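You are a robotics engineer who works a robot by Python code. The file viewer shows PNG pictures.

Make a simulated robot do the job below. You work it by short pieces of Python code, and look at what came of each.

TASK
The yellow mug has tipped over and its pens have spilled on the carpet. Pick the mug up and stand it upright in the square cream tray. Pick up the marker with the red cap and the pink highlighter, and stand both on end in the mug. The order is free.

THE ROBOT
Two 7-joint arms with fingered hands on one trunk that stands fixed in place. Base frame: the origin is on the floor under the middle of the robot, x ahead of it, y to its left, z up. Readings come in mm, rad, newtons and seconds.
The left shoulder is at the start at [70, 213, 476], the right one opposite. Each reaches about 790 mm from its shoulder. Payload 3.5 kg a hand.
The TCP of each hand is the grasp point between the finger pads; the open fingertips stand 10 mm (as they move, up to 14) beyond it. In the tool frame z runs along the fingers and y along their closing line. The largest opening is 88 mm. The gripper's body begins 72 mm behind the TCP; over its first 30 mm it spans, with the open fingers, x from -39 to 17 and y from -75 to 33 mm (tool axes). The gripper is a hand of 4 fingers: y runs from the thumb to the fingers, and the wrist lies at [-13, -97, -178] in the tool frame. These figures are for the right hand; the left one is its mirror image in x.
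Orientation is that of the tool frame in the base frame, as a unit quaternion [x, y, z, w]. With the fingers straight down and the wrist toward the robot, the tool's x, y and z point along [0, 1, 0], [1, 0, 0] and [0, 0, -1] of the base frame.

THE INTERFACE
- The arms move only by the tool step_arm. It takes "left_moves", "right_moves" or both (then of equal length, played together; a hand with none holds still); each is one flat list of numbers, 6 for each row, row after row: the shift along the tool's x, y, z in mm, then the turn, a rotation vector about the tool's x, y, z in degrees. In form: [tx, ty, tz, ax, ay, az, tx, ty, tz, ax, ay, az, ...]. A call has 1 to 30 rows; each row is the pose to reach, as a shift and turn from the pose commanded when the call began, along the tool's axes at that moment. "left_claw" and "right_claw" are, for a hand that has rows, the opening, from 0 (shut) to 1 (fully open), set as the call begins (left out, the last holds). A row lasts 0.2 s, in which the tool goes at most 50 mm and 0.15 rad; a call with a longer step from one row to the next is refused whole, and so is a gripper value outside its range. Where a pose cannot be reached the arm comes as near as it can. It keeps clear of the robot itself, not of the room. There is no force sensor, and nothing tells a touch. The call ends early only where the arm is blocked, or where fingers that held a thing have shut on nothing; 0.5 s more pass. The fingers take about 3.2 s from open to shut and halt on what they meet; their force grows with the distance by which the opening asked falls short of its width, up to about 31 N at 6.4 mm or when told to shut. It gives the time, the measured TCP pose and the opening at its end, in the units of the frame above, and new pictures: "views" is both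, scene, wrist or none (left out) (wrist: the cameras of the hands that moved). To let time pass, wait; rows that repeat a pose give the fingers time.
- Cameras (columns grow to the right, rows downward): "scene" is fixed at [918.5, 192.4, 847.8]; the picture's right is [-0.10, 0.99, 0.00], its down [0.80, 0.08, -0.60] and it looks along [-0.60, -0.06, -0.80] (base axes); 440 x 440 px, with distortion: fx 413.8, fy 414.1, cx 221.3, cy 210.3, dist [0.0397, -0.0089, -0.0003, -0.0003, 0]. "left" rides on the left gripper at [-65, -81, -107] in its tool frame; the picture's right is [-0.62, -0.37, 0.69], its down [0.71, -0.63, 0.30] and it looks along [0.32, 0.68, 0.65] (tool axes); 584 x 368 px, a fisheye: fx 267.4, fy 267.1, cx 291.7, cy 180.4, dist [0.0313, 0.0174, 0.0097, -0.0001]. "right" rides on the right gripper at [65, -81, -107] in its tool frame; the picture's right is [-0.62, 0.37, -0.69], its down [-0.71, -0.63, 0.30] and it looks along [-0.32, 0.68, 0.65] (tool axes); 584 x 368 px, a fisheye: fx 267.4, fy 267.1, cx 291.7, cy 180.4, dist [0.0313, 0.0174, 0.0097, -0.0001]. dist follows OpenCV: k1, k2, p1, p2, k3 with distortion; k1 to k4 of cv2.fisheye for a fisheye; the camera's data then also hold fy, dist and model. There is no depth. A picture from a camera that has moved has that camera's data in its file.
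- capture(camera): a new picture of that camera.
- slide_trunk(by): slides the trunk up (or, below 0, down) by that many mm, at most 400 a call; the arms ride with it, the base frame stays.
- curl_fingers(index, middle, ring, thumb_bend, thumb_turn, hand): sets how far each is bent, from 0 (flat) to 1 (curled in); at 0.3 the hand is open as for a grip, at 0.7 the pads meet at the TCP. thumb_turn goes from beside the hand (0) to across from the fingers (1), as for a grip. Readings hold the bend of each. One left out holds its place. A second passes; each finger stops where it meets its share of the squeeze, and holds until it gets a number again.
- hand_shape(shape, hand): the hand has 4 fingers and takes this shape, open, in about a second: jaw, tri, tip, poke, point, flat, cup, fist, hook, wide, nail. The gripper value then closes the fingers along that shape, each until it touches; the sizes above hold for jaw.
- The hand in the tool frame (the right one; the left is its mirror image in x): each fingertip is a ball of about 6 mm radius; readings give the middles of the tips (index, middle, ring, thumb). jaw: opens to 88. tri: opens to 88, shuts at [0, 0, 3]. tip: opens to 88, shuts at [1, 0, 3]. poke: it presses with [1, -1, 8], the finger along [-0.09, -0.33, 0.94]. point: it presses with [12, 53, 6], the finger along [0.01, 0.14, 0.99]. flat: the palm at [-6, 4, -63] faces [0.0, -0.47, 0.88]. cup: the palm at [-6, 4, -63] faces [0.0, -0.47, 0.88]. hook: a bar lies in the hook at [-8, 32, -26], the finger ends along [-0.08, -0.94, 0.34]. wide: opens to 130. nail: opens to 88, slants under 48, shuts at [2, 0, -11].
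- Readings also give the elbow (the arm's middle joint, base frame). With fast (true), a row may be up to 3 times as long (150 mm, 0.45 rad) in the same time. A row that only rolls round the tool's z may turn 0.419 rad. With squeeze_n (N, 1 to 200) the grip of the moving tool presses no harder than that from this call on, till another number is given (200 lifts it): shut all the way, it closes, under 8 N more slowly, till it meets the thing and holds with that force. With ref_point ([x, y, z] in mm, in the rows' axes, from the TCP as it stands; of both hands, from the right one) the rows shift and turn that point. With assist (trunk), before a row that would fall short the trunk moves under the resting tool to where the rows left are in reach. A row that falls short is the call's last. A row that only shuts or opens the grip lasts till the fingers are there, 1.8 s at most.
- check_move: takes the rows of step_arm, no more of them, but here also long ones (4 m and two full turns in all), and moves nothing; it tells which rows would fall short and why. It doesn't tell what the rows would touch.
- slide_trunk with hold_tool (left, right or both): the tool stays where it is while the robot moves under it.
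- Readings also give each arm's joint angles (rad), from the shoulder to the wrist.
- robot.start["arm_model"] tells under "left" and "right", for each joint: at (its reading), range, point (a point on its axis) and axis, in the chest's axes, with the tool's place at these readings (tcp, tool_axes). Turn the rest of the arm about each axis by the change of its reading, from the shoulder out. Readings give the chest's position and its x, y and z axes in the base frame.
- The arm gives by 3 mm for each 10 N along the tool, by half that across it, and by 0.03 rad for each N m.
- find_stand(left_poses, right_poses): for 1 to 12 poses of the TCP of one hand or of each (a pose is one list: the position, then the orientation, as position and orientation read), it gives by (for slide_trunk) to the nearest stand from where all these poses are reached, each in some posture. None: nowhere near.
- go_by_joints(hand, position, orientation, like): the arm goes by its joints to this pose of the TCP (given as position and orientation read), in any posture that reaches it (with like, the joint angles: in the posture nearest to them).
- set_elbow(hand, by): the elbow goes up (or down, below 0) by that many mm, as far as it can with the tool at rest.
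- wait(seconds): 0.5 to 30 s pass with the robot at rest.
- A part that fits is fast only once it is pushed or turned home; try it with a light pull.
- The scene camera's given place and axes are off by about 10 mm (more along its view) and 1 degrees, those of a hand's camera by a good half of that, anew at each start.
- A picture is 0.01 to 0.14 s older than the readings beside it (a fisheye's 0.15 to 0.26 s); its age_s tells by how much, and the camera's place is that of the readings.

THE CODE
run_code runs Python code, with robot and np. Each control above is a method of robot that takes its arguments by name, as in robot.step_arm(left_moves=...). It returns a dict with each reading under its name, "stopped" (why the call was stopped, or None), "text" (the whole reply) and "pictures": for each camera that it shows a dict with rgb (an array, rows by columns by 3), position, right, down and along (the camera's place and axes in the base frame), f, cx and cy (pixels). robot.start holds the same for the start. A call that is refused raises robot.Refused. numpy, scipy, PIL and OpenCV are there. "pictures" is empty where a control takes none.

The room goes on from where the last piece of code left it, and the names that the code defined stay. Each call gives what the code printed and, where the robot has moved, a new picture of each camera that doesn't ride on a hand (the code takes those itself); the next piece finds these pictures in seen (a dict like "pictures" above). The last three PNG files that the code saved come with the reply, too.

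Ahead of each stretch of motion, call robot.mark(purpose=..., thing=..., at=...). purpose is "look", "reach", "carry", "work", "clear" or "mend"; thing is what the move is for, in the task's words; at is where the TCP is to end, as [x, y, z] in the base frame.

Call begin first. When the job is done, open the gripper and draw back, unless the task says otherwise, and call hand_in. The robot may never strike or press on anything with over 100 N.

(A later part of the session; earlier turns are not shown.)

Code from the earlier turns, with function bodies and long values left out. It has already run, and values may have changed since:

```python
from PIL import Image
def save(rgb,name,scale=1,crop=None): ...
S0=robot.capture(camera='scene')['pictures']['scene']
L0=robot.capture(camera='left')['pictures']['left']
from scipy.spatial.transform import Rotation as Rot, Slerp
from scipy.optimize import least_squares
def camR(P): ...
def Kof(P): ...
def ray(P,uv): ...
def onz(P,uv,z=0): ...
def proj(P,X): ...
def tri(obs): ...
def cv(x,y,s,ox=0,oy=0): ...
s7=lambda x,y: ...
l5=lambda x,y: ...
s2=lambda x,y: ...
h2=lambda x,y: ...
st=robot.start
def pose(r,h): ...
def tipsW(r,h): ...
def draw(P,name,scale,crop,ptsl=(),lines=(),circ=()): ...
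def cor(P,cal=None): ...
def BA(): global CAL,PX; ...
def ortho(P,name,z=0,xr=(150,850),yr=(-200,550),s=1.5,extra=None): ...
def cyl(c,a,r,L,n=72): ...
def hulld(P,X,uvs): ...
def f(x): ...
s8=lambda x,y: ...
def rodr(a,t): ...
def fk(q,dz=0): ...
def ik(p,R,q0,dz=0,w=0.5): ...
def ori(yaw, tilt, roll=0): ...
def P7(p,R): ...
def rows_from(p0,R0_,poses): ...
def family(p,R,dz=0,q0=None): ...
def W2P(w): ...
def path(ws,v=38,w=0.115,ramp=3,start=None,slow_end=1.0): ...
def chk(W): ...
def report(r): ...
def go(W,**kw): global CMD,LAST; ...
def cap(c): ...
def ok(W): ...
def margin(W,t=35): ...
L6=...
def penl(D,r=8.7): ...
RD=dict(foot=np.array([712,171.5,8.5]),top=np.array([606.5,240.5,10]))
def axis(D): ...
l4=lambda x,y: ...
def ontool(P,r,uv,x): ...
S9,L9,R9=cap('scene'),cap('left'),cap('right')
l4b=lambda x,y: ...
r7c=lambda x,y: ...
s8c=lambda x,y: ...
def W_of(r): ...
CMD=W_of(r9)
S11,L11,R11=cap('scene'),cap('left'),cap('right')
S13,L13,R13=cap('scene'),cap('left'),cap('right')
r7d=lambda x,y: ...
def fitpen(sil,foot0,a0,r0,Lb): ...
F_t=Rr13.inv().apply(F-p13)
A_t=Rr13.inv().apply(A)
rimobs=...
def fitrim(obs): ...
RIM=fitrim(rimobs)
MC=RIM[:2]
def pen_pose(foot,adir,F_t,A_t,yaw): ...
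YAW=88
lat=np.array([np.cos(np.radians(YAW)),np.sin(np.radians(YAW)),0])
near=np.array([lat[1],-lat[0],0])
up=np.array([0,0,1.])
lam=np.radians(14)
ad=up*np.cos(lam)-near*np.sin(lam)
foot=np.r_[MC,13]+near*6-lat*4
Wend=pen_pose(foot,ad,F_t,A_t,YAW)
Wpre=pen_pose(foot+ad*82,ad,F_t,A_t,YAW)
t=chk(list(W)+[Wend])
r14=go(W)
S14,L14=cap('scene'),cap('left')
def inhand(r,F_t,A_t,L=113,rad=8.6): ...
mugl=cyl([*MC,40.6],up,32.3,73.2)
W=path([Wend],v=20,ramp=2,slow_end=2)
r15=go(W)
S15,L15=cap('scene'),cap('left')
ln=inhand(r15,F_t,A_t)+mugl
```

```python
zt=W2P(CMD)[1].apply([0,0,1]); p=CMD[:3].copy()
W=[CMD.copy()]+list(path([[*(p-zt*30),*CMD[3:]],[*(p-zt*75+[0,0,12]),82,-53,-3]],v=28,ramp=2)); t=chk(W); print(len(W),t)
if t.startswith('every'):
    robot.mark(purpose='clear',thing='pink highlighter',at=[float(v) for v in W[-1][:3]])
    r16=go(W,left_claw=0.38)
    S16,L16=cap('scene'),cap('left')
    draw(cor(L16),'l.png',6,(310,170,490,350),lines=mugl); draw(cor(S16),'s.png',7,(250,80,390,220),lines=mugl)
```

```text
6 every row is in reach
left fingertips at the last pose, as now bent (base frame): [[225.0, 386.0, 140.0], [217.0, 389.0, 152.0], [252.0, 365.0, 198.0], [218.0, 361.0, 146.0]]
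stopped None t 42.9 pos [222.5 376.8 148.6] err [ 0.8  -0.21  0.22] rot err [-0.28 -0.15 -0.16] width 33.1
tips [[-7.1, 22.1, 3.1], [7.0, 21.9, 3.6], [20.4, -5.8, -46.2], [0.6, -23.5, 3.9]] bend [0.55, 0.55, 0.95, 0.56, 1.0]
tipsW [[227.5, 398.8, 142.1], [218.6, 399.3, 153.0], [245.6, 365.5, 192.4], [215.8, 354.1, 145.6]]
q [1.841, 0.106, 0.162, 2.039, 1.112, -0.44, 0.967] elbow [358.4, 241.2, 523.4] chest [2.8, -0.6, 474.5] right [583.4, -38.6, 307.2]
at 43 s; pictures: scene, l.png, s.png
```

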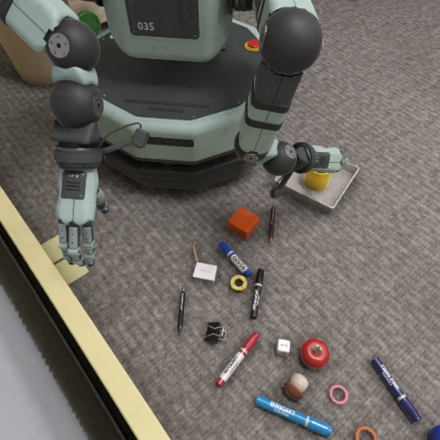

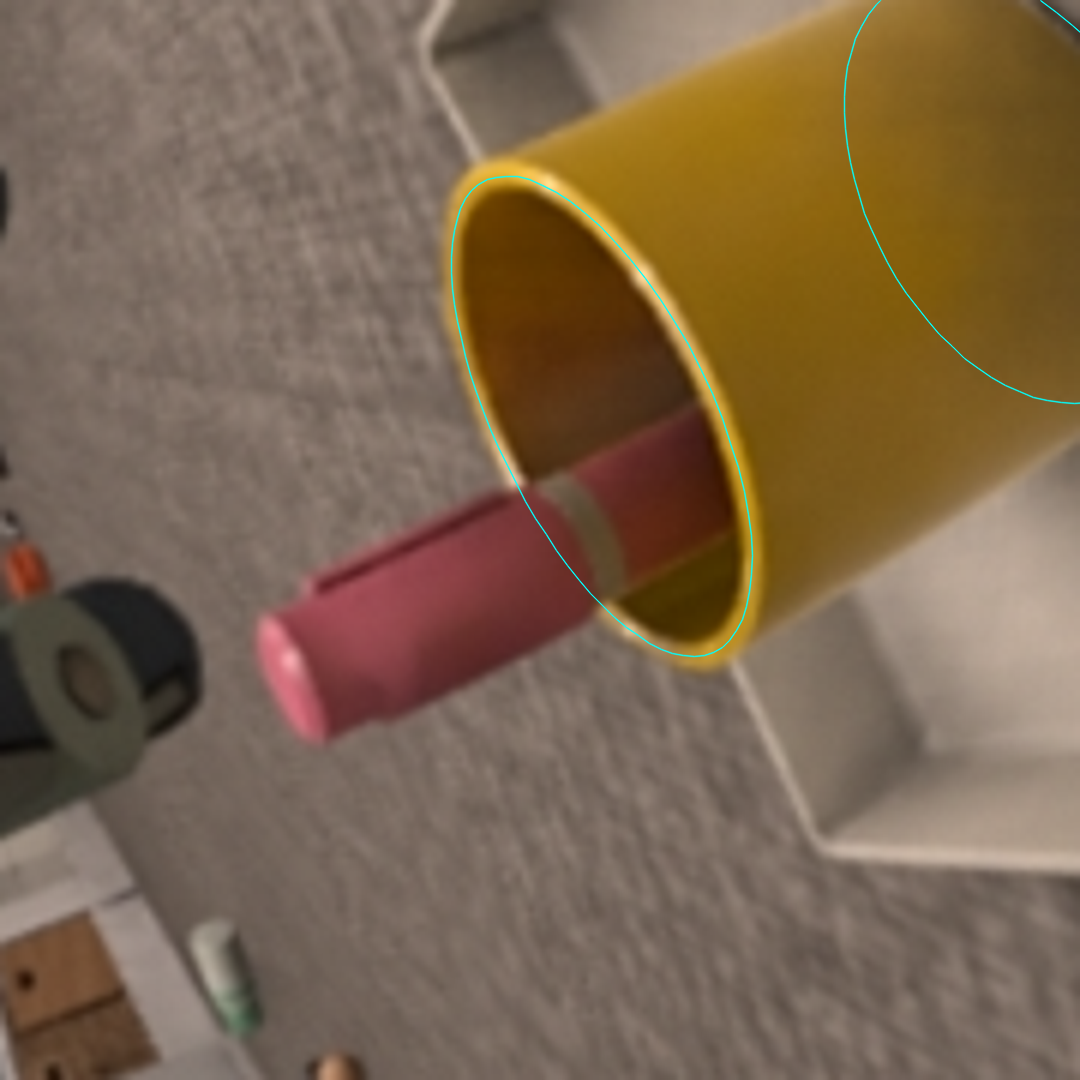

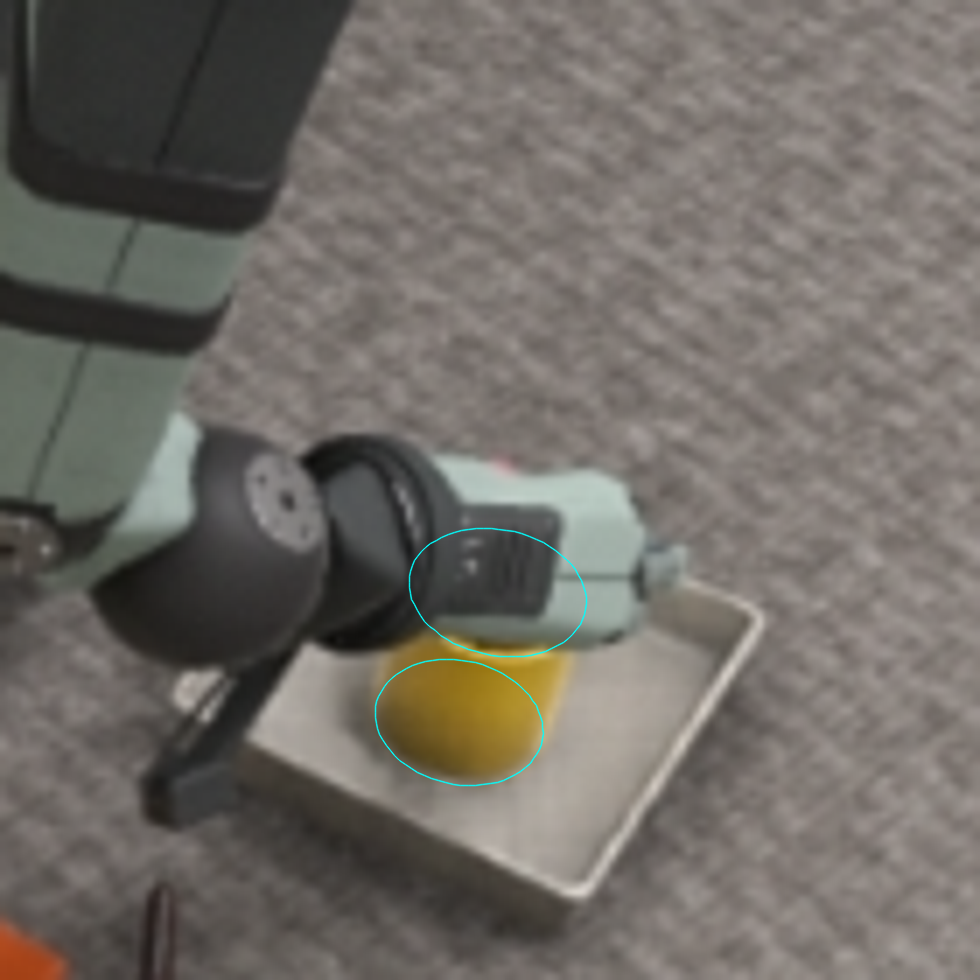

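```python
print('R',onz(cor(R9),[r7c(795,99),r7c(436,104),r7c(224,109)],9.2))
print('L',onz(cor(L13),[l4b(313,232)],10),onz(cor(L11),[l4b(294,219)],10),onz(cor(L9),[l4b(357,97)],8.5))
print('S',onz(cor(S0),[s2(546,961),s2(609,879),s2(643,833)],9.2))
ar=axis(RD); yawr=np.degrees(np.arctan2(ar[1],ar[0]))-90; Gr=RD['foot']+ar*94; print(yawr,Gr)
W=path([[420,320,145,70,-20,-1],[600,238,90,59,8,0],[Gr[0],Gr[1],42,yawr,12,0]]); t=chk(list(W)+[[Gr[0],Gr[1],11,yawr,12,0]]); print(len(W),t)
if t.startswith('every'):
    robot.mark(purpose='reach',thing='marker with the red cap',at=[float(Gr[0]),float(Gr[1]),11.])
    r17=go(W)
    S17,L17,R17=cap('scene'),cap('left'),cap('right')
    tc=[(t,6) for t in tipsW(r17,'left')]; ln=penl(RD,8.4)
    draw(cor(L17),'l.png',4,(200,100,500,368),lines=ln,circ=tc); draw(cor(R17),'r.png',7,(0,50,140,190),lines=ln,circ=tc); draw(cor(S17),'s.png',12,(285,130,365,210),lines=mugl)
```

```text
R [[712.9  168.76   9.2 ]
 [644.06 215.68   9.2 ]
 [606.47 241.61   9.2 ]]
L [647.06 216.32  10.  ] [643.72 215.3   10.  ] [713.33 172.75   8.5 ]
S [[713.44 170.84   9.2 ]
 [645.85 215.87   9.2 ]
 [604.95 241.99   9.2 ]]
56.81417274060706 [633.34 222.95   9.62]
15 every row is in reach
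left fingertips at the last pose, as now bent (base frame): [[652.0, 237.0, 10.0], [641.0, 244.0, 7.0], [606.0, 234.0, 52.0], [621.0, 202.0, 8.0]]
stopped None t 46.2 pos [634.6 223.   43.1] err [1.26 0.05 1.1 ] rot err [ 0.07 -0.12  0.01] width 33.1
tips [[-7.1, 22.1, 3.1], [7.0, 21.9, 3.6], [20.4, -5.8, -46.2], [0.6, -23.5, 3.9]] bend [0.55, 0.55, 0.95, 0.56, 1.0]
tipsW [[653.0, 237.3, 41.6], [641.5, 244.7, 38.2], [606.6, 234.3, 84.0], [621.9, 203.2, 39.1]]
q [1.543, -0.07, 0.225, 0.965, 0.653, 0.012, 0.873] elbow [365.3, 185.4, 439.2] chest [3.1, -0.8, 474.5] right [583.4, -38.7, 307.2]
at 46 s; pictures: scene, l.png, r.png, s.png
```

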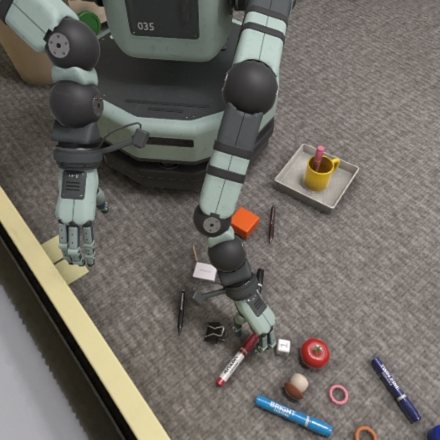

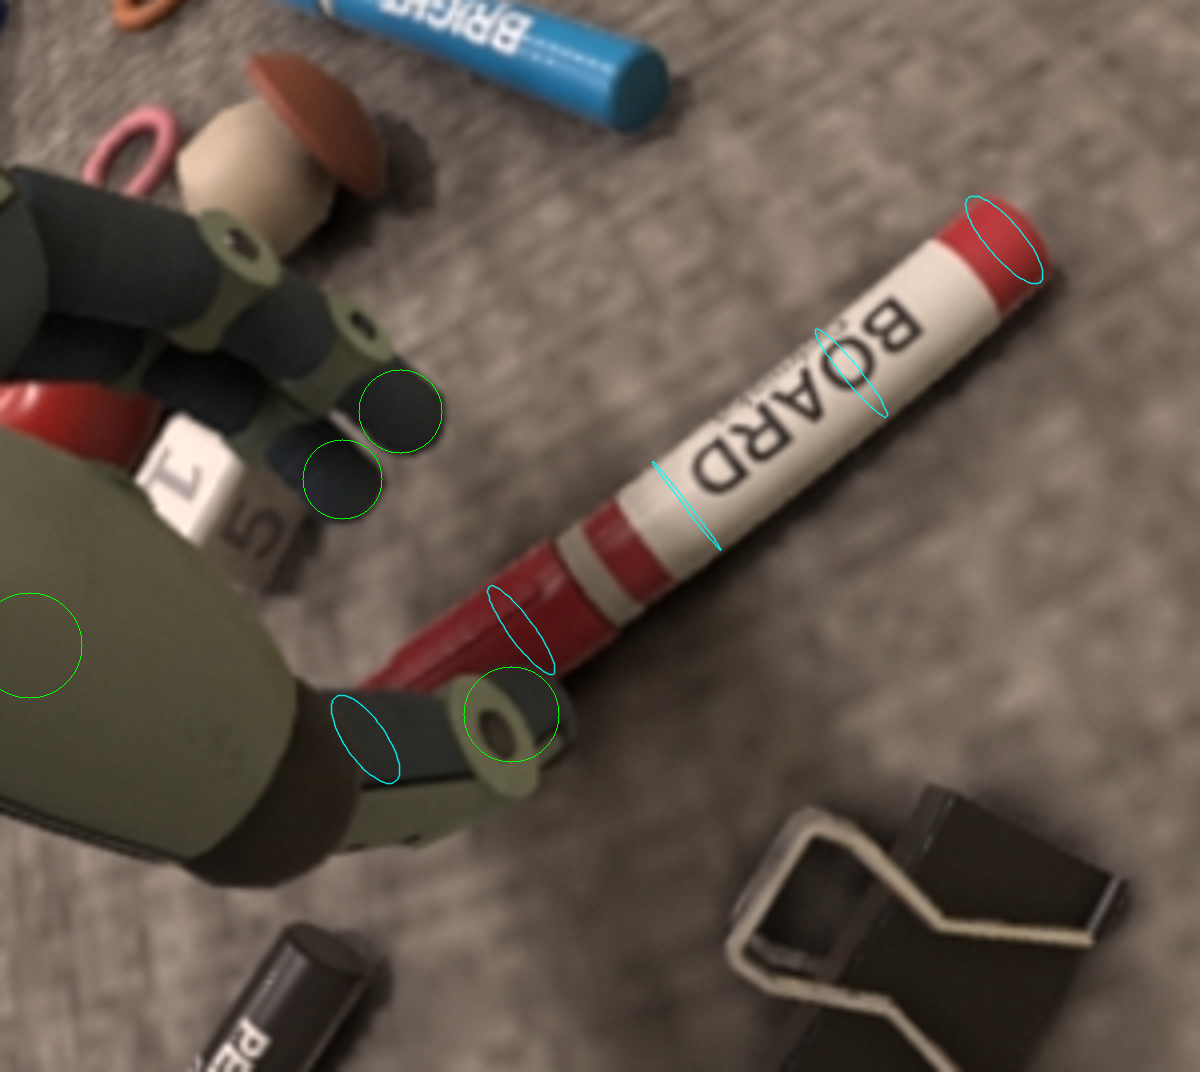

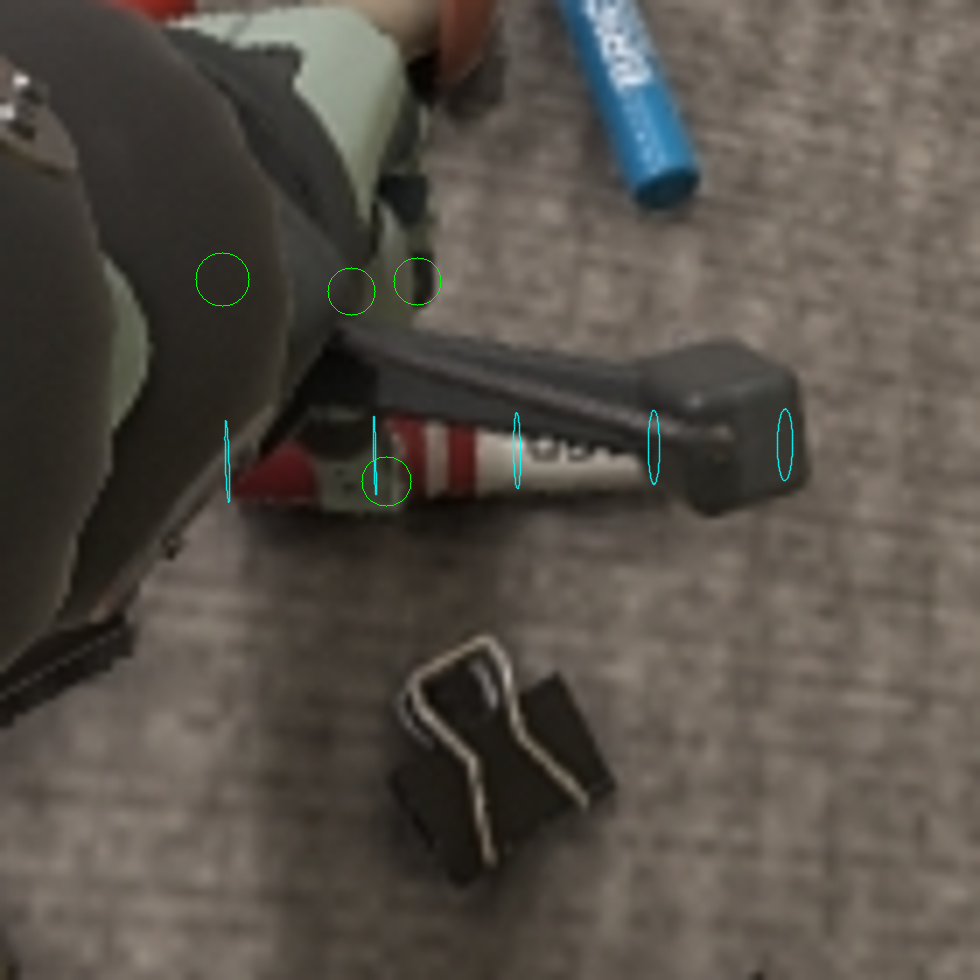

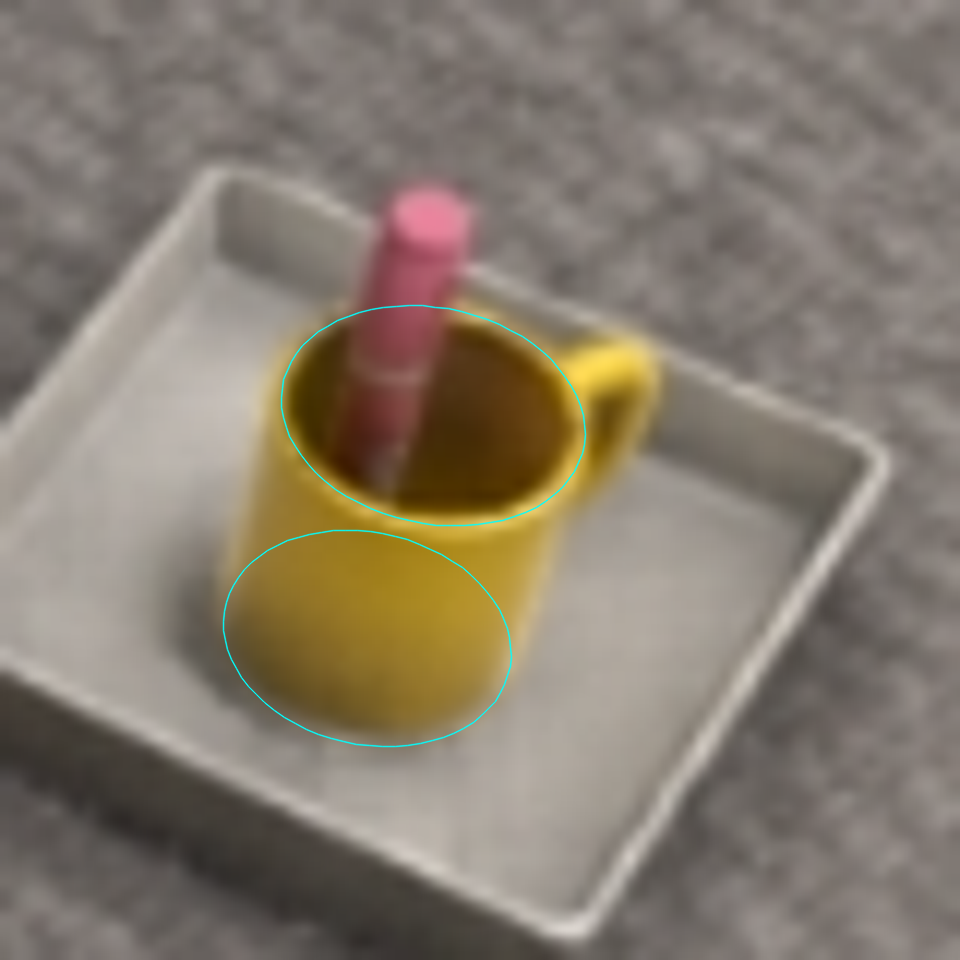

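```python
W=path([[Gr[0]-.3,Gr[1],10.6,yawr,12,0]],v=13,ramp=2,slow_end=1.5); print(W[:,2])
r=go(W)
if not r['stopped'] and abs(r['left_position'][2]-10.8)<1.8:
    r18=go([CMD]*2,left_claw=0.0,squeeze_n=6)
    S18,L18=cap('scene'),cap('left')
    tc=[(t,6) for t in tipsW(r18,'left')]
    draw(cor(L18),'l.png',4,(200,100,500,368),lines=ln,circ=tc)
```

```text
[35.72 23.16 14.79 10.6 ]
stopped None t 47.3 pos [634.8 222.9  12.6] err [ 1.76 -0.05  2.  ] rot err [ 0.14 -0.26  0.02] width 33.0
tips [[-7.1, 22.1, 3.1], [7.0, 21.9, 3.6], [20.4, -5.8, -46.2], [0.6, -23.5, 3.9]] bend [0.55, 0.56, 0.95, 0.56, 1.0]
tipsW [[653.2, 237.3, 11.2], [641.7, 244.6, 7.7], [606.7, 234.1, 53.4], [622.2, 203.1, 8.6]]
q [1.419, -0.089, 0.199, 0.81, 0.635, -0.012, 0.859] elbow [356.5, 181.3, 402.7] chest [3.0, -0.8, 474.5] right [583.4, -38.7, 307.4]
stopped None t 49.2 pos [634.4 222.3  11.7] err [ 1.36 -0.65  1.1 ] rot err [ 0.17 -0.15  0.02] width 13.6
tips [[-7.6, 12.3, 3.6], [8.0, 14.0, 2.5], [21.0, -5.7, -51.4], [-0.4, -12.9, 3.2]] bend [0.63, 0.63, 0.98, 0.65, 1.0]
tipsW [[648.0, 228.1, 9.8], [636.0, 238.0, 7.6], [605.0, 234.5, 57.6], [628.2, 210.9, 8.6]]
q [1.417, -0.089, 0.199, 0.805, 0.635, -0.014, 0.855] elbow [356.5, 181.3, 402.7] chest [2.9, -0.9, 474.5] right [583.4, -38.8, 307.3]
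at 49 s; pictures: scene, l.png
```

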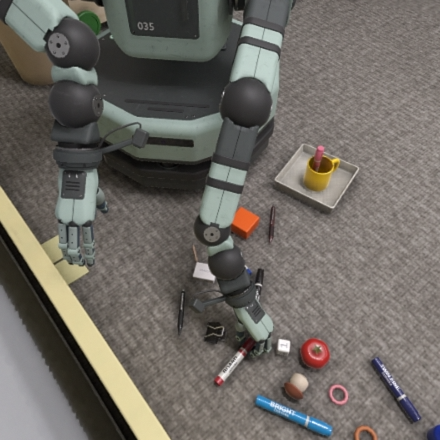

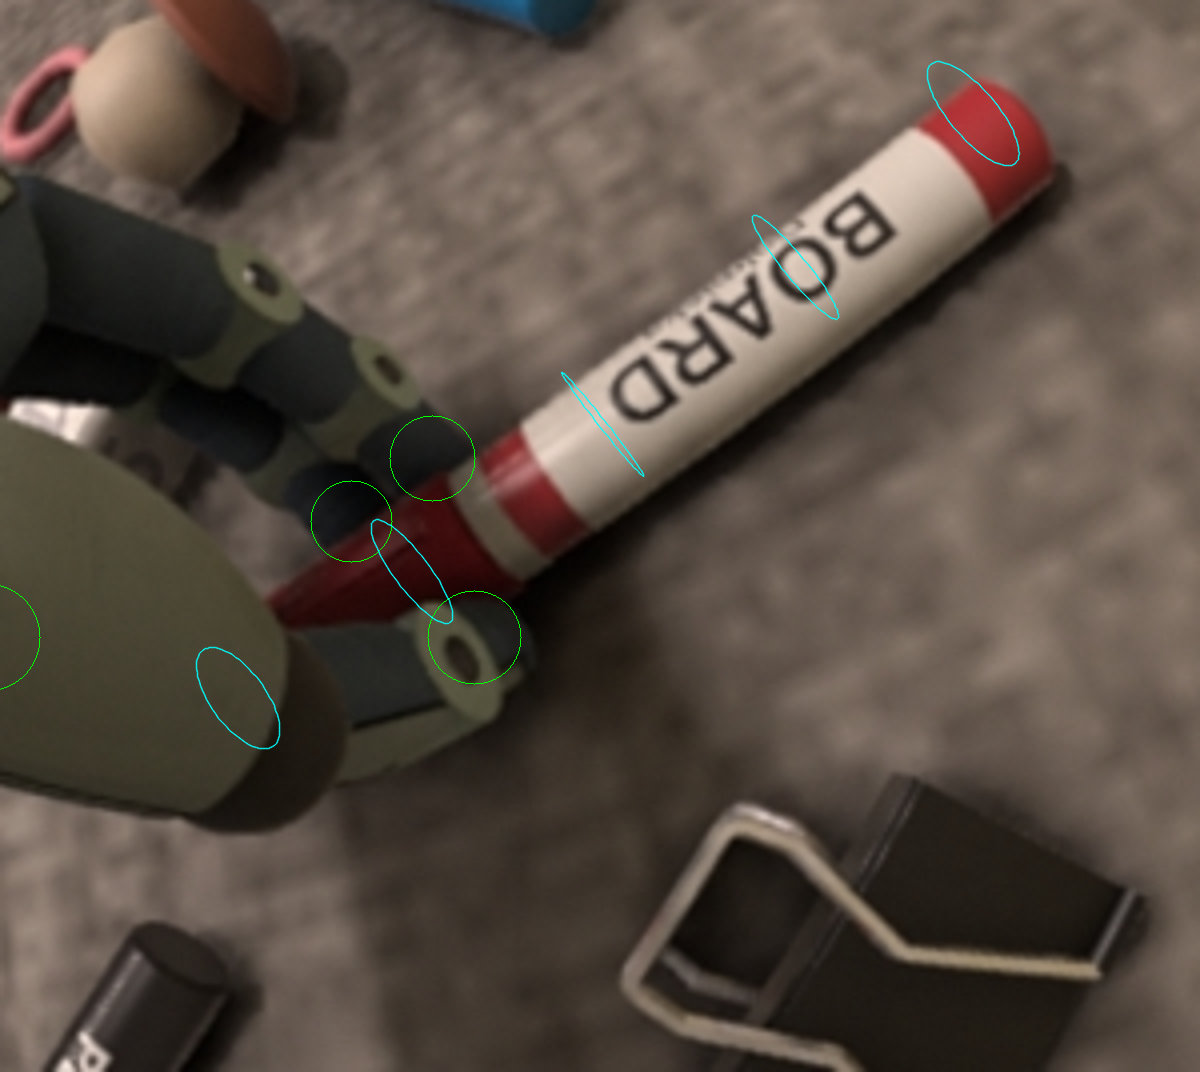

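```python
robot.mark(purpose='carry',thing='marker with the red cap',at=[168.,398.,108.])
W=[np.r_[CMD[:2],z,CMD[3:]] for z in (15.5,23.5,33,43,52)]
r19=go(W)
S19,L19,R19=cap('scene'),cap('left'),cap('right')
draw(cor(L19),'l.png',4,(200,100,500,368)); draw(cor(R19),'r.png',7,(0,50,140,190)); draw(cor(S19),'s.png',10,(190,300,290,400))
```

```text
stopped None t 50.6 pos [633.9 223.6  52.4] err [0.86 0.65 0.4 ] rot err [ 0.07 -0.12  0.01] width 14.2
tips [[-8.2, 13.6, 3.2], [8.0, 14.0, 2.5], [20.5, -4.0, -53.1], [1.9, -13.6, 2.2]] bend [0.63, 0.63, 1.0, 0.64, 1.0]
tipsW [[648.6, 230.2, 51.0], [635.5, 239.3, 48.3], [605.6, 237.2, 100.0], [625.3, 213.0, 49.8]]
q [1.58, -0.063, 0.236, 1.009, 0.66, 0.021, 0.874] elbow [363.8, 187.8, 450.5] chest [3.1, -0.8, 474.5] right [583.5, -38.7, 307.3]
at 51 s; pictures: scene, l.png, r.png, s.png
```

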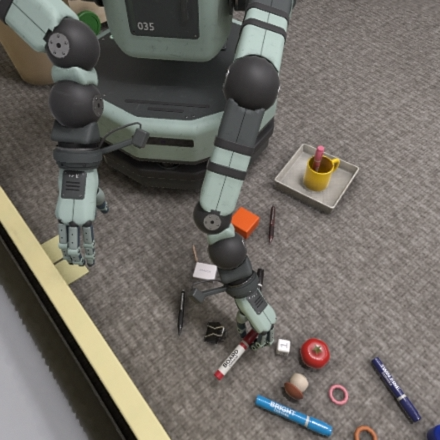

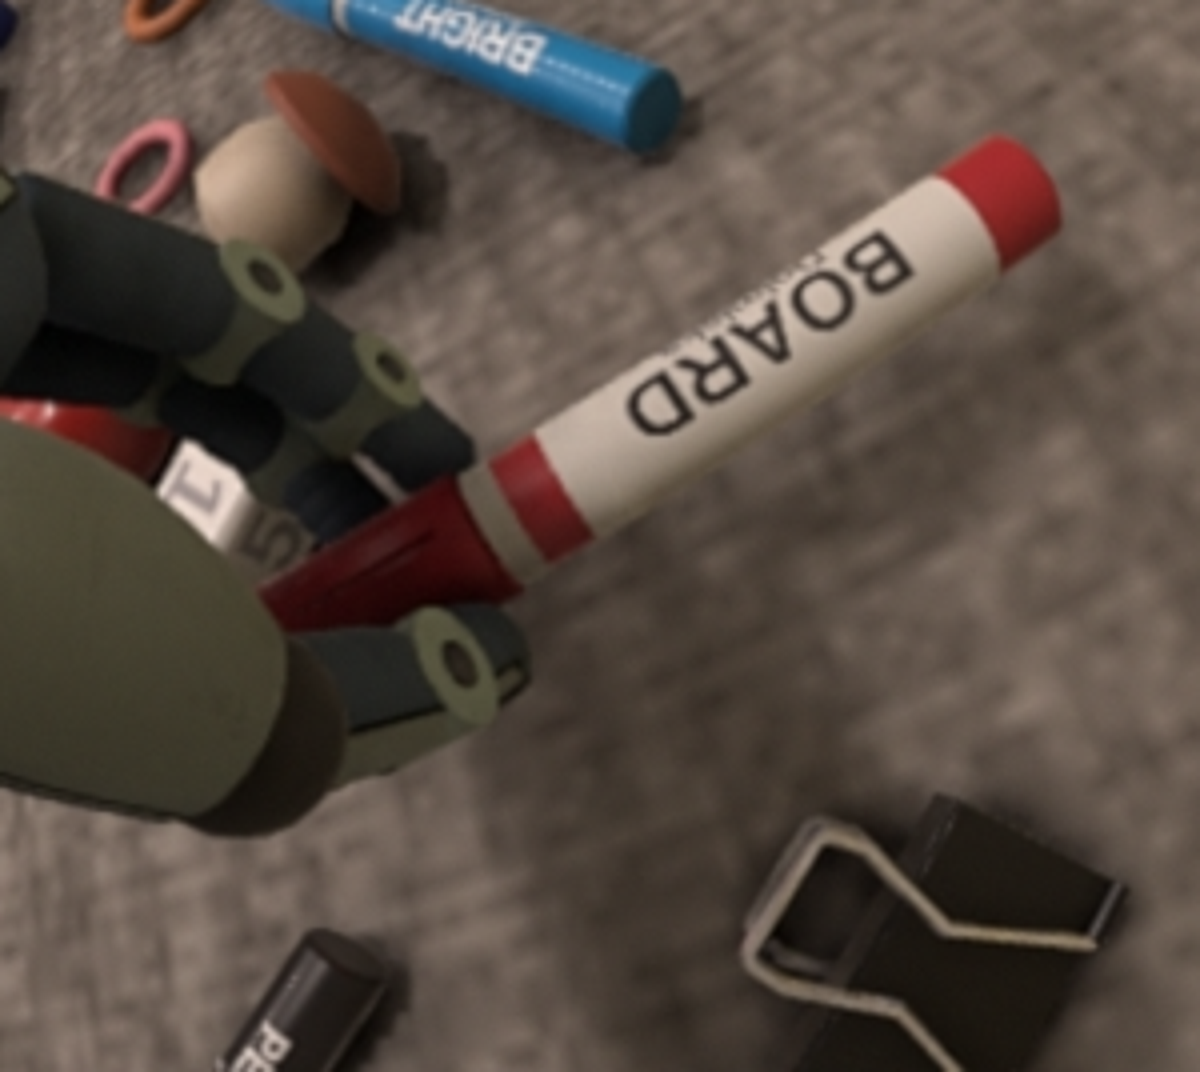

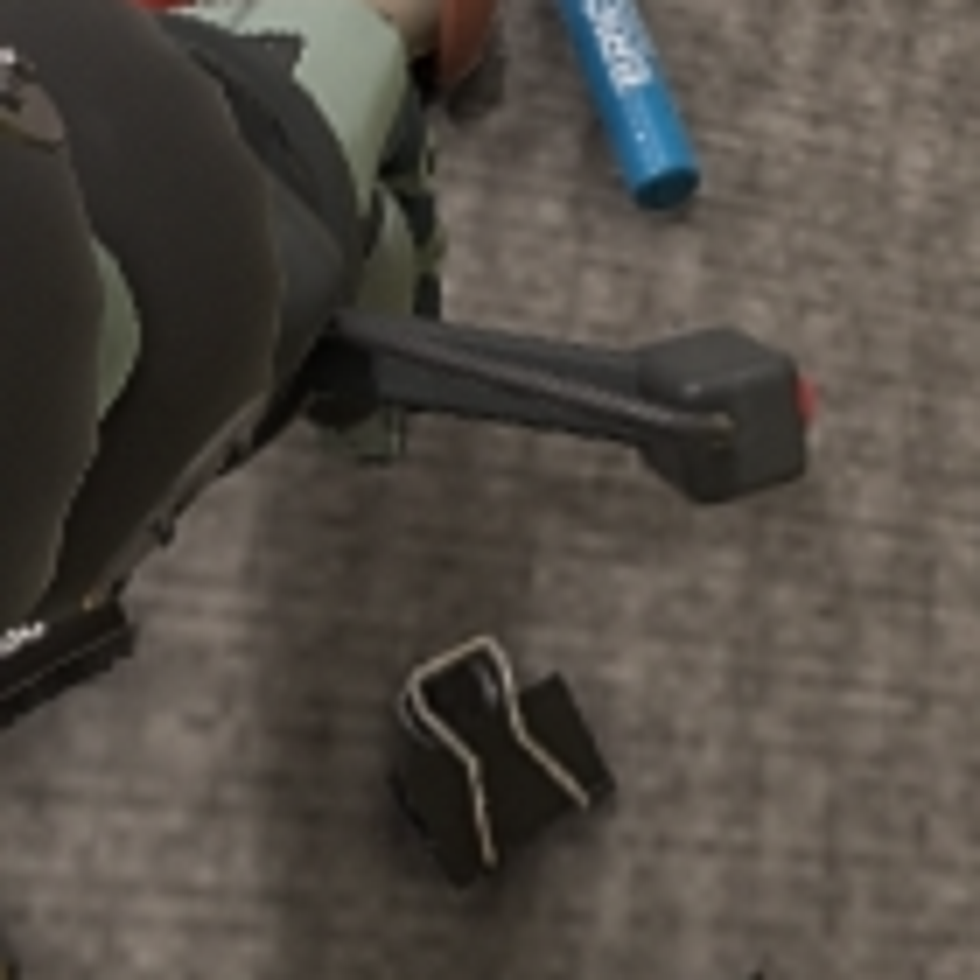

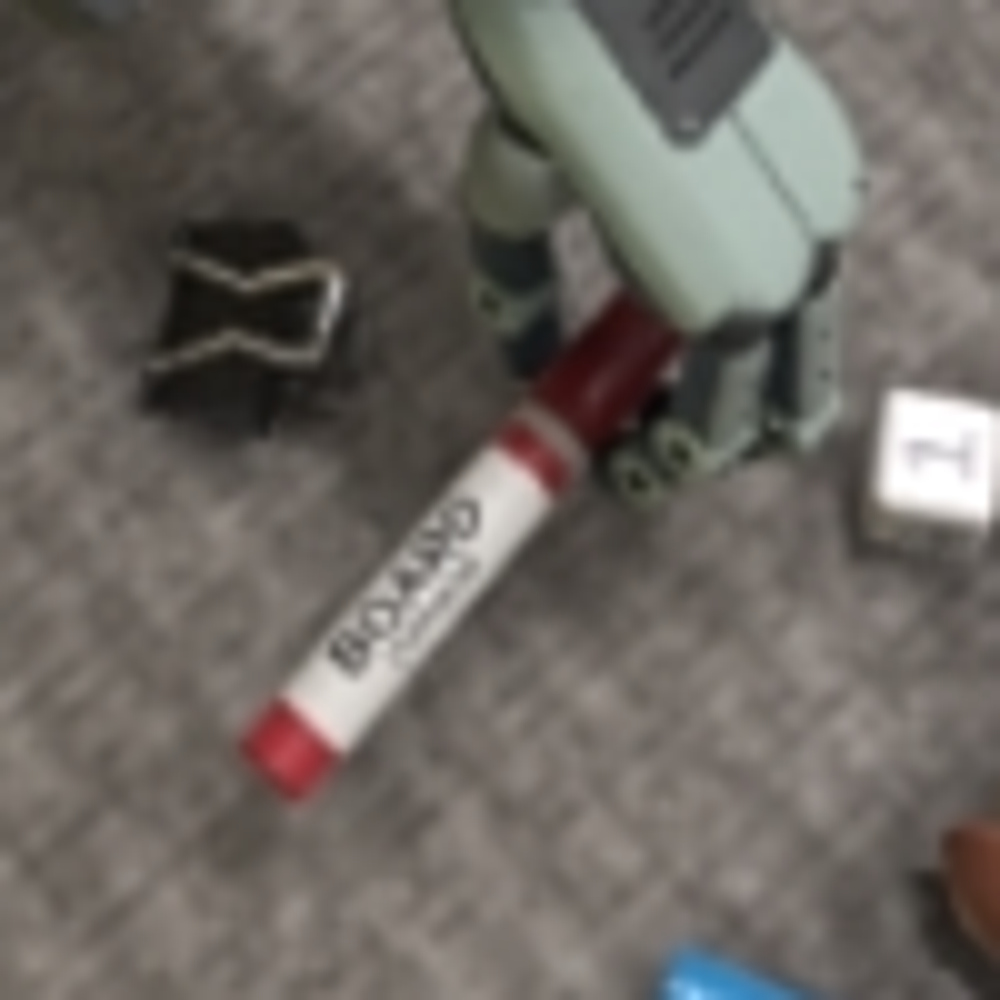

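```python
s10=lambda x,y:cv(x,y,10,190,300)
F,A=fitpen([(L19,[l4b(*u) for u in[(545,423),(740,301),(930,179),(1030,153),(1056,192),(1002,270),(800,402),(600,531)]]),
 (R19,[cv(818,398,7,0,50)]),
 (S19,[s10(*u) for u in[(280,697),(490,447),(262,780),(348,755),(553,497)]])],[712,168,40],axis(RD),8.4,78)
p19,Rr19=pose(r19,'left'); F_r=Rr19.inv().apply(F-p19); A_r=Rr19.inv().apply(A); print('tool',F_r,A_r,F_r+A_r*94)
l6=lambda x,y:cv(x,y,6,310,170); s12=lambda x,y:cv(x,y,12,285,130)
T,e=tri([(cor(L16),l6(290,680)),(cor(S17),s12(431,213))]); print('top',T,e)
Fp,Ap=fitpen([(L16,[l6(*u) for u in[(580,468),(695,404),(635,592),(730,532)]]),(S17,[s12(*u) for u in[(432,385),(415,460),(350,380)]])],[175,379,14],(T-[175,379,14])/np.linalg.norm(T-[175,379,14]),8.6,85)
k=(T[2]-Fp[2])/Ap[2]; print(Fp+Ap*k, Ap, 'foot',Fp+Ap*(k-113), 'at rim',Fp+Ap*(77-Fp[2])/Ap[2])
l35=lambda x,y:cv(x,y,3.5,230,50)
rimobs+=[(L14,[l35(*u) for u in[(696,140),(730,42),(795,15),(880,42),(965,122),(1015,250),(1000,380),(920,435),(830,402)]],1.),(L16,[l6(*u) for u in[(452,260),(505,172),(640,272),(740,470),(750,600),(700,657),(630,630),(505,470)]],1.)]
RIM=fitrim(rimobs)
```

```text
fit [709.29 166.96  36.3    2.5    0.14   8.05] [ 0.3   0.63  0.55 -0.34 -0.35  0.4   0.91  0.32  0.8  -0.2   0.34 -0.12 -0.24  0.55 -1.17]
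tool [-88.66  -6.19  35.4 ] [ 0.94  0.06 -0.34] [-0.6  -0.63  2.99]
top [156.56 374.54 123.37] [array([0.1, 0.9]), array([0.2, 0.2])]
fit [143.8  382.13  -3.82  -0.57   1.43   8.58] [-0.05  0.19 -0.18  0.37 -0.12  0.07 -0.11 -0.07]
[159.01 372.34 123.37] [ 0.12 -0.08  0.99] foot [145.63 380.95  11.5 ] at rim [153.46 375.91  77.  ]
rim [167.31 383.42  76.64  32.5 ] [ 0.34  0.52 -0.36 -0.39  0.13 -0.36  0.51 -0.43 -0.12 -0.13 -0.15 -0.24 -1.05 -1.03  0.11  0.73  0.48  0.03 -0.32 -0.54 -0.81 -0.36 -0.26  0.41  0.63 -0.05
 -0.01  0.95  0.28  0.36  0.15 -0.2  -0.48  1.17  0.01]
at 51 s; pictures: none, as the robot has not moved
```

```python
MC=RIM[:2]; mugl=cyl([*MC,40.4],up,32.4,72.6)
pk=penl(dict(foot=np.array([156.3,374.8,10.5]),top=np.array([156.5,374.6,123.4])),8.7)
draw(cor(L16),'l.png',6,(310,170,490,350),lines=mugl+pk); draw(cor(S19),'s.png',12,(285,130,365,210),lines=mugl+pk)
foot=np.r_[MC+[13.5,5],11.5]
Wend=pen_pose(foot,up,F_r,A_r,98); Wpre=pen_pose(foot+up*82+[2,0,0],up,F_r,A_r,98); print(Wpre,Wend)
W=path([[595,242,120,60,3,0],[440,315,190,73,-28,-1],[270,372,212,90,-60,Wpre[5]],Wpre],v=32,w=.1)
print(len(W),np.array([W2P(w)[0]+W2P(w)[1].apply(F_r) for w in W]).round()); t=chk(list(W)+[Wend]); print(t)
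```

```text
[185.31 389.32 189.13  98.   -69.79  -3.39] [183.31 389.32 107.13  98.   -69.79  -3.39]
20 [[705. 169.  44.]
 [697. 174.  60.]
 [681. 184.  80.]
 [660. 198.  94.]
 [635. 214. 103.]
 [607. 232. 109.]
 [578. 249. 113.]
 [547. 266. 116.]
 [517. 283. 117.]
 [485. 298. 117.]
 [455. 312. 117.]
 [424. 326. 117.]
 [393. 338. 117.]
 [361. 350. 118.]
 [326. 360. 118.]
 [289. 370. 117.]
 [252. 378. 114.]
 [217. 384. 104.]
 [194. 387.  97.]
 [183. 388.  94.]]
every row is in reach
left fingertips at the last pose, as now bent (base frame): [[182.0, 402.0, 99.0], [176.0, 401.0, 115.0], [228.0, 388.0, 145.0], [183.0, 375.0, 106.0]]
at 51 s; pictures: scene, l.png, s.png
```

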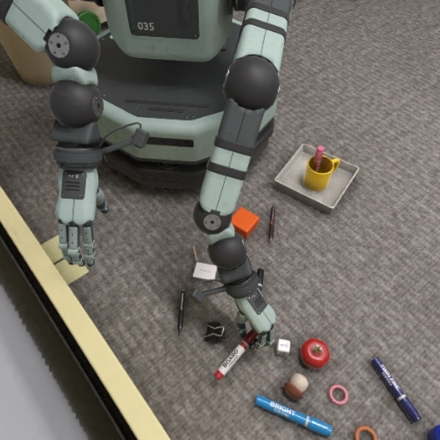

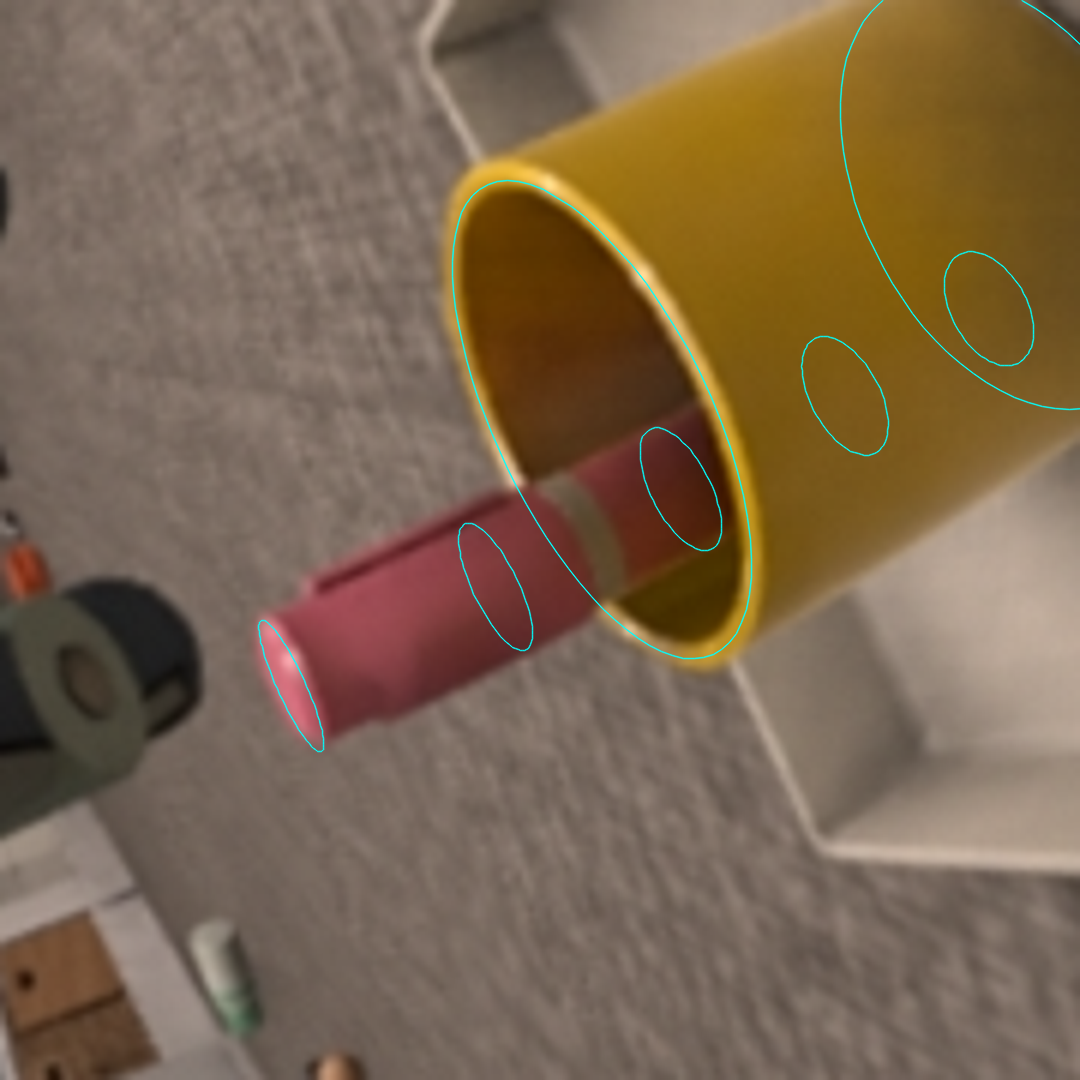

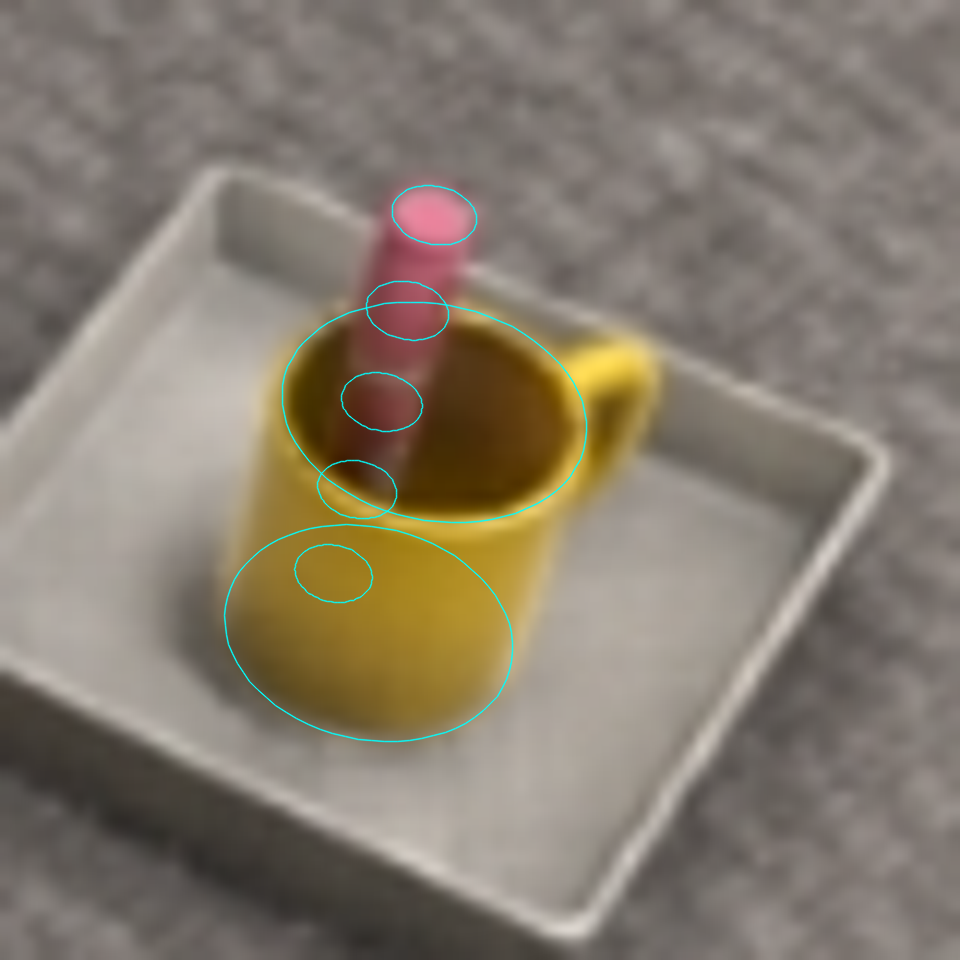

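```python
robot.mark(purpose='carry',thing='marker with the red cap',at=[float(v) for v in Wend[:3]])
r20=go(W)
S20,L20=cap('scene'),cap('left')
ln=inhand(r20,F_r,A_r,127,8.2)+mugl+pk
draw(cor(L20),'l.png',3.5,(230,30,560,310),lines=ln); draw(cor(S20),'s.png',7,(250,80,390,220),lines=ln)
```

```text
stopped None t 54.9 pos [184.5 387.9 190.1] err [-0.81 -1.42  0.97] rot err [-0.2   0.11 -0.01] width 13.7
tips [[-7.1, 12.8, 2.3], [7.3, 14.2, 2.6], [20.5, -4.0, -53.1], [0.1, -13.8, 2.5]] bend [0.64, 0.63, 1.0, 0.65, 1.0]
tipsW [[182.9, 401.0, 183.4], [177.7, 400.9, 196.8], [227.8, 387.8, 227.3], [184.0, 374.0, 188.6]]
q [1.806, 0.136, -0.002, 1.895, 1.131, -0.819, 0.681] elbow [359.9, 253.9, 514.8] chest [2.9, -0.6, 474.5] right [583.4, -38.6, 307.2]
foot [181.82 386.68  94.48] axis [0. 0. 1.]
at 55 s; pictures: scene, l.png, s.png
```

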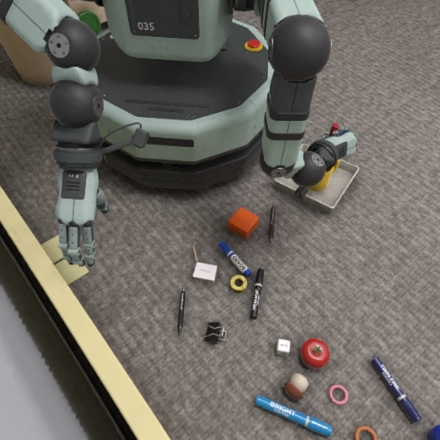

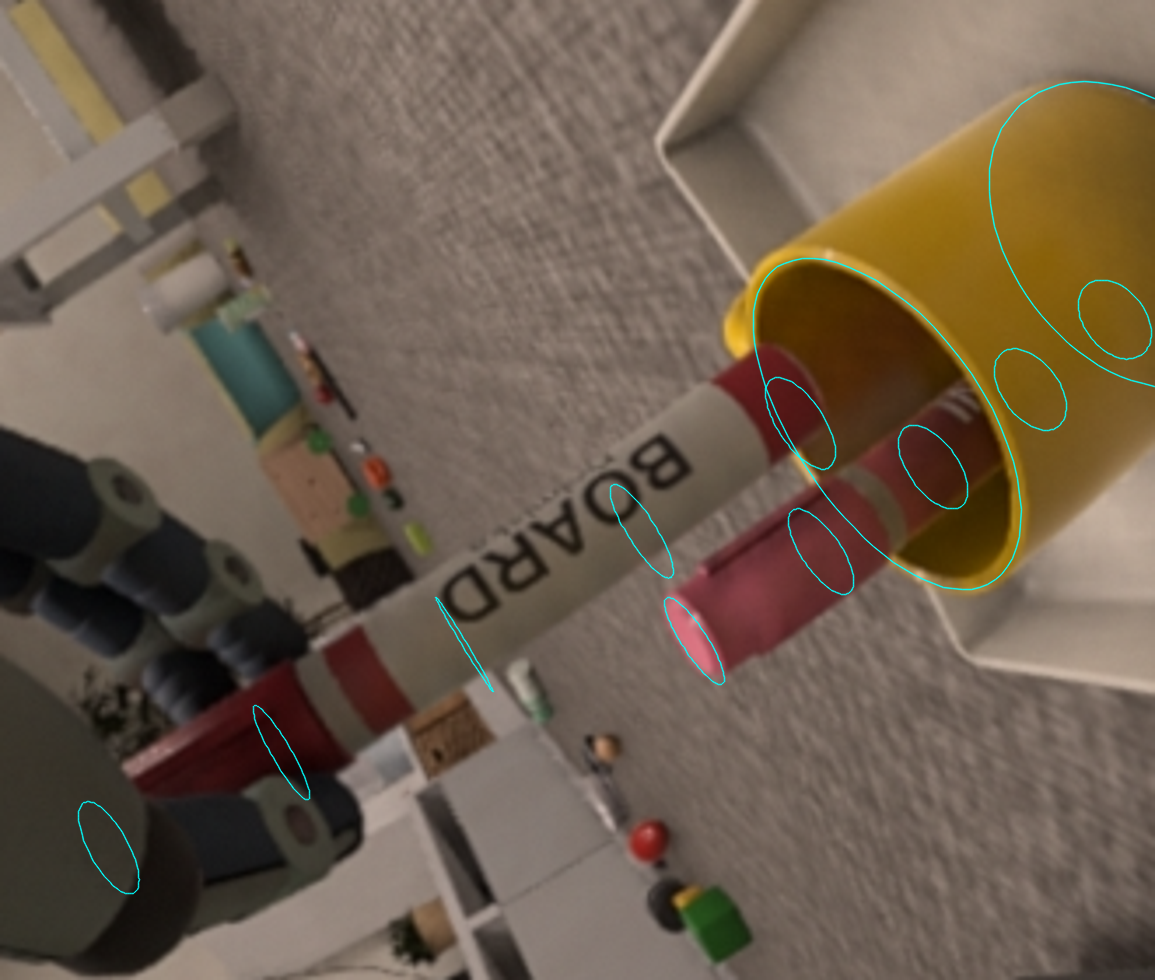

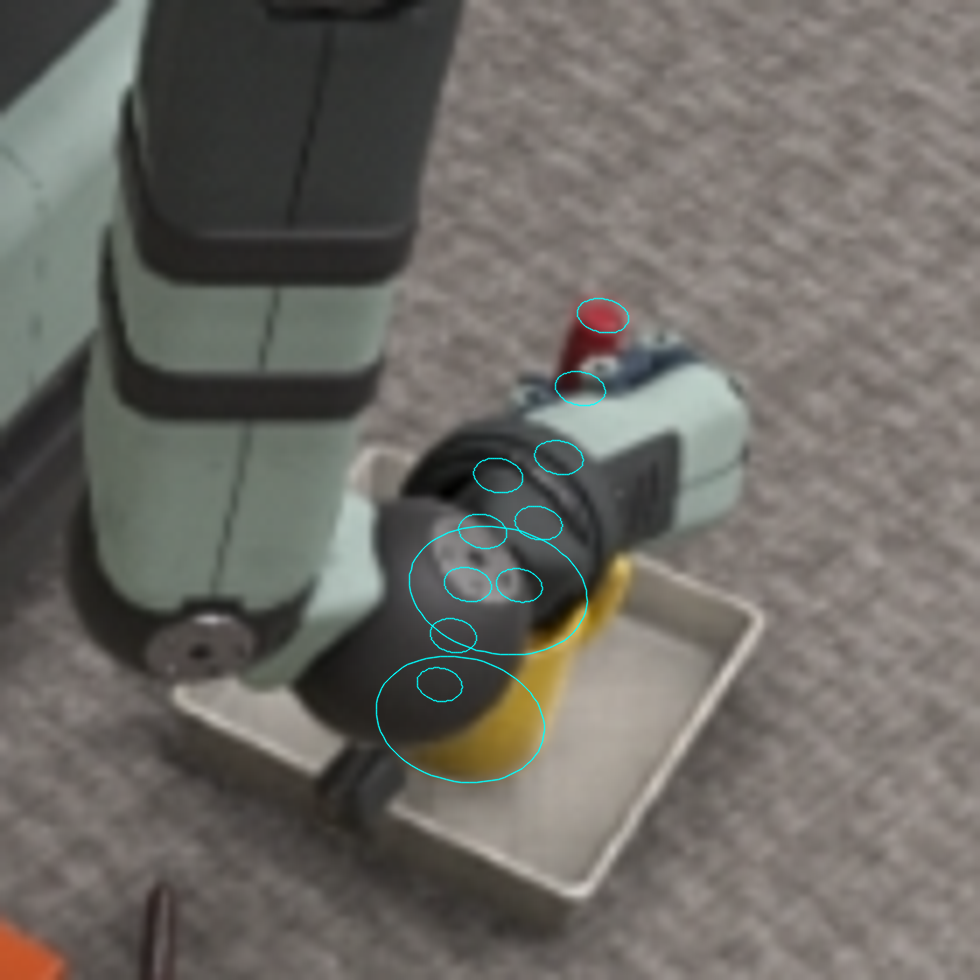

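```python
rr=robot.capture(camera='left'); Lc=rr['pictures']['left']; Lc['cam']='left'
pc,Rc=pose(rr,'left'); print(pc,pc-CMD[:3],Lc['position'],L20['position'])
mount_p=Rc.inv().apply(Lc['position']-pc); mount_R=Rc.inv()*Rot.from_matrix(camR(Lc).T); print(mount_p)
p0_,R0__=pose(st,'left'); print(R0__.inv().apply(L0['position']-p0_))
def toolof(P):
    R=Rot.from_matrix(camR(P).T)*mount_R.inv(); return P['position']-R.apply(mount_p),R
for P,r in((L19,r19),(L20,r20)): print(toolof(P)[0],r['left_position'])
p,R=toolof(L19); F_r2=R.inv().apply(F-p); A_r2=R.inv().apply(A); print(F_r2,A_r2)
p,R=toolof(L20); Fw=p+R.apply(F_r2); Aw=R.apply(A_r2); print(Fw,Aw)
draw(cor(L20),'l.png',5,(250,100,490,300),lines=penl(dict(foot=Fw,top=Fw+127*Aw),8.3))
a=np.array(Image.fromarray(L19['rgb']).crop((250,100,490,300)).resize((1200,1000),Image.BICUBIC)); b=np.array(Image.fromarray(L20['rgb']).crop((250,100,490,300)).resize((1200,1000),Image.BICUBIC))
Image.fromarray(((a.astype(int)+b)//2).astype(np.uint8)).save('m.png')
```

```text
Traceback (most recent call last):
  File "code40", line 3, in <module>
    pc,Rc=pose(rr,'left'); print(pc,pc-CMD[:3],Lc['position'],L20['position'])
          ~~~~^^^^^^^^^^^
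  File "code4", line 3, in pose
    def pose(r,h): return np.array(r[h+'_position'],float),Rot.from_quat(r[h+'_orientation'])
                                   ~^^^^^^^^^^^^^^^
KeyError: 'left_position'
at 55 s; pictures: none, as the robot has not moved
```

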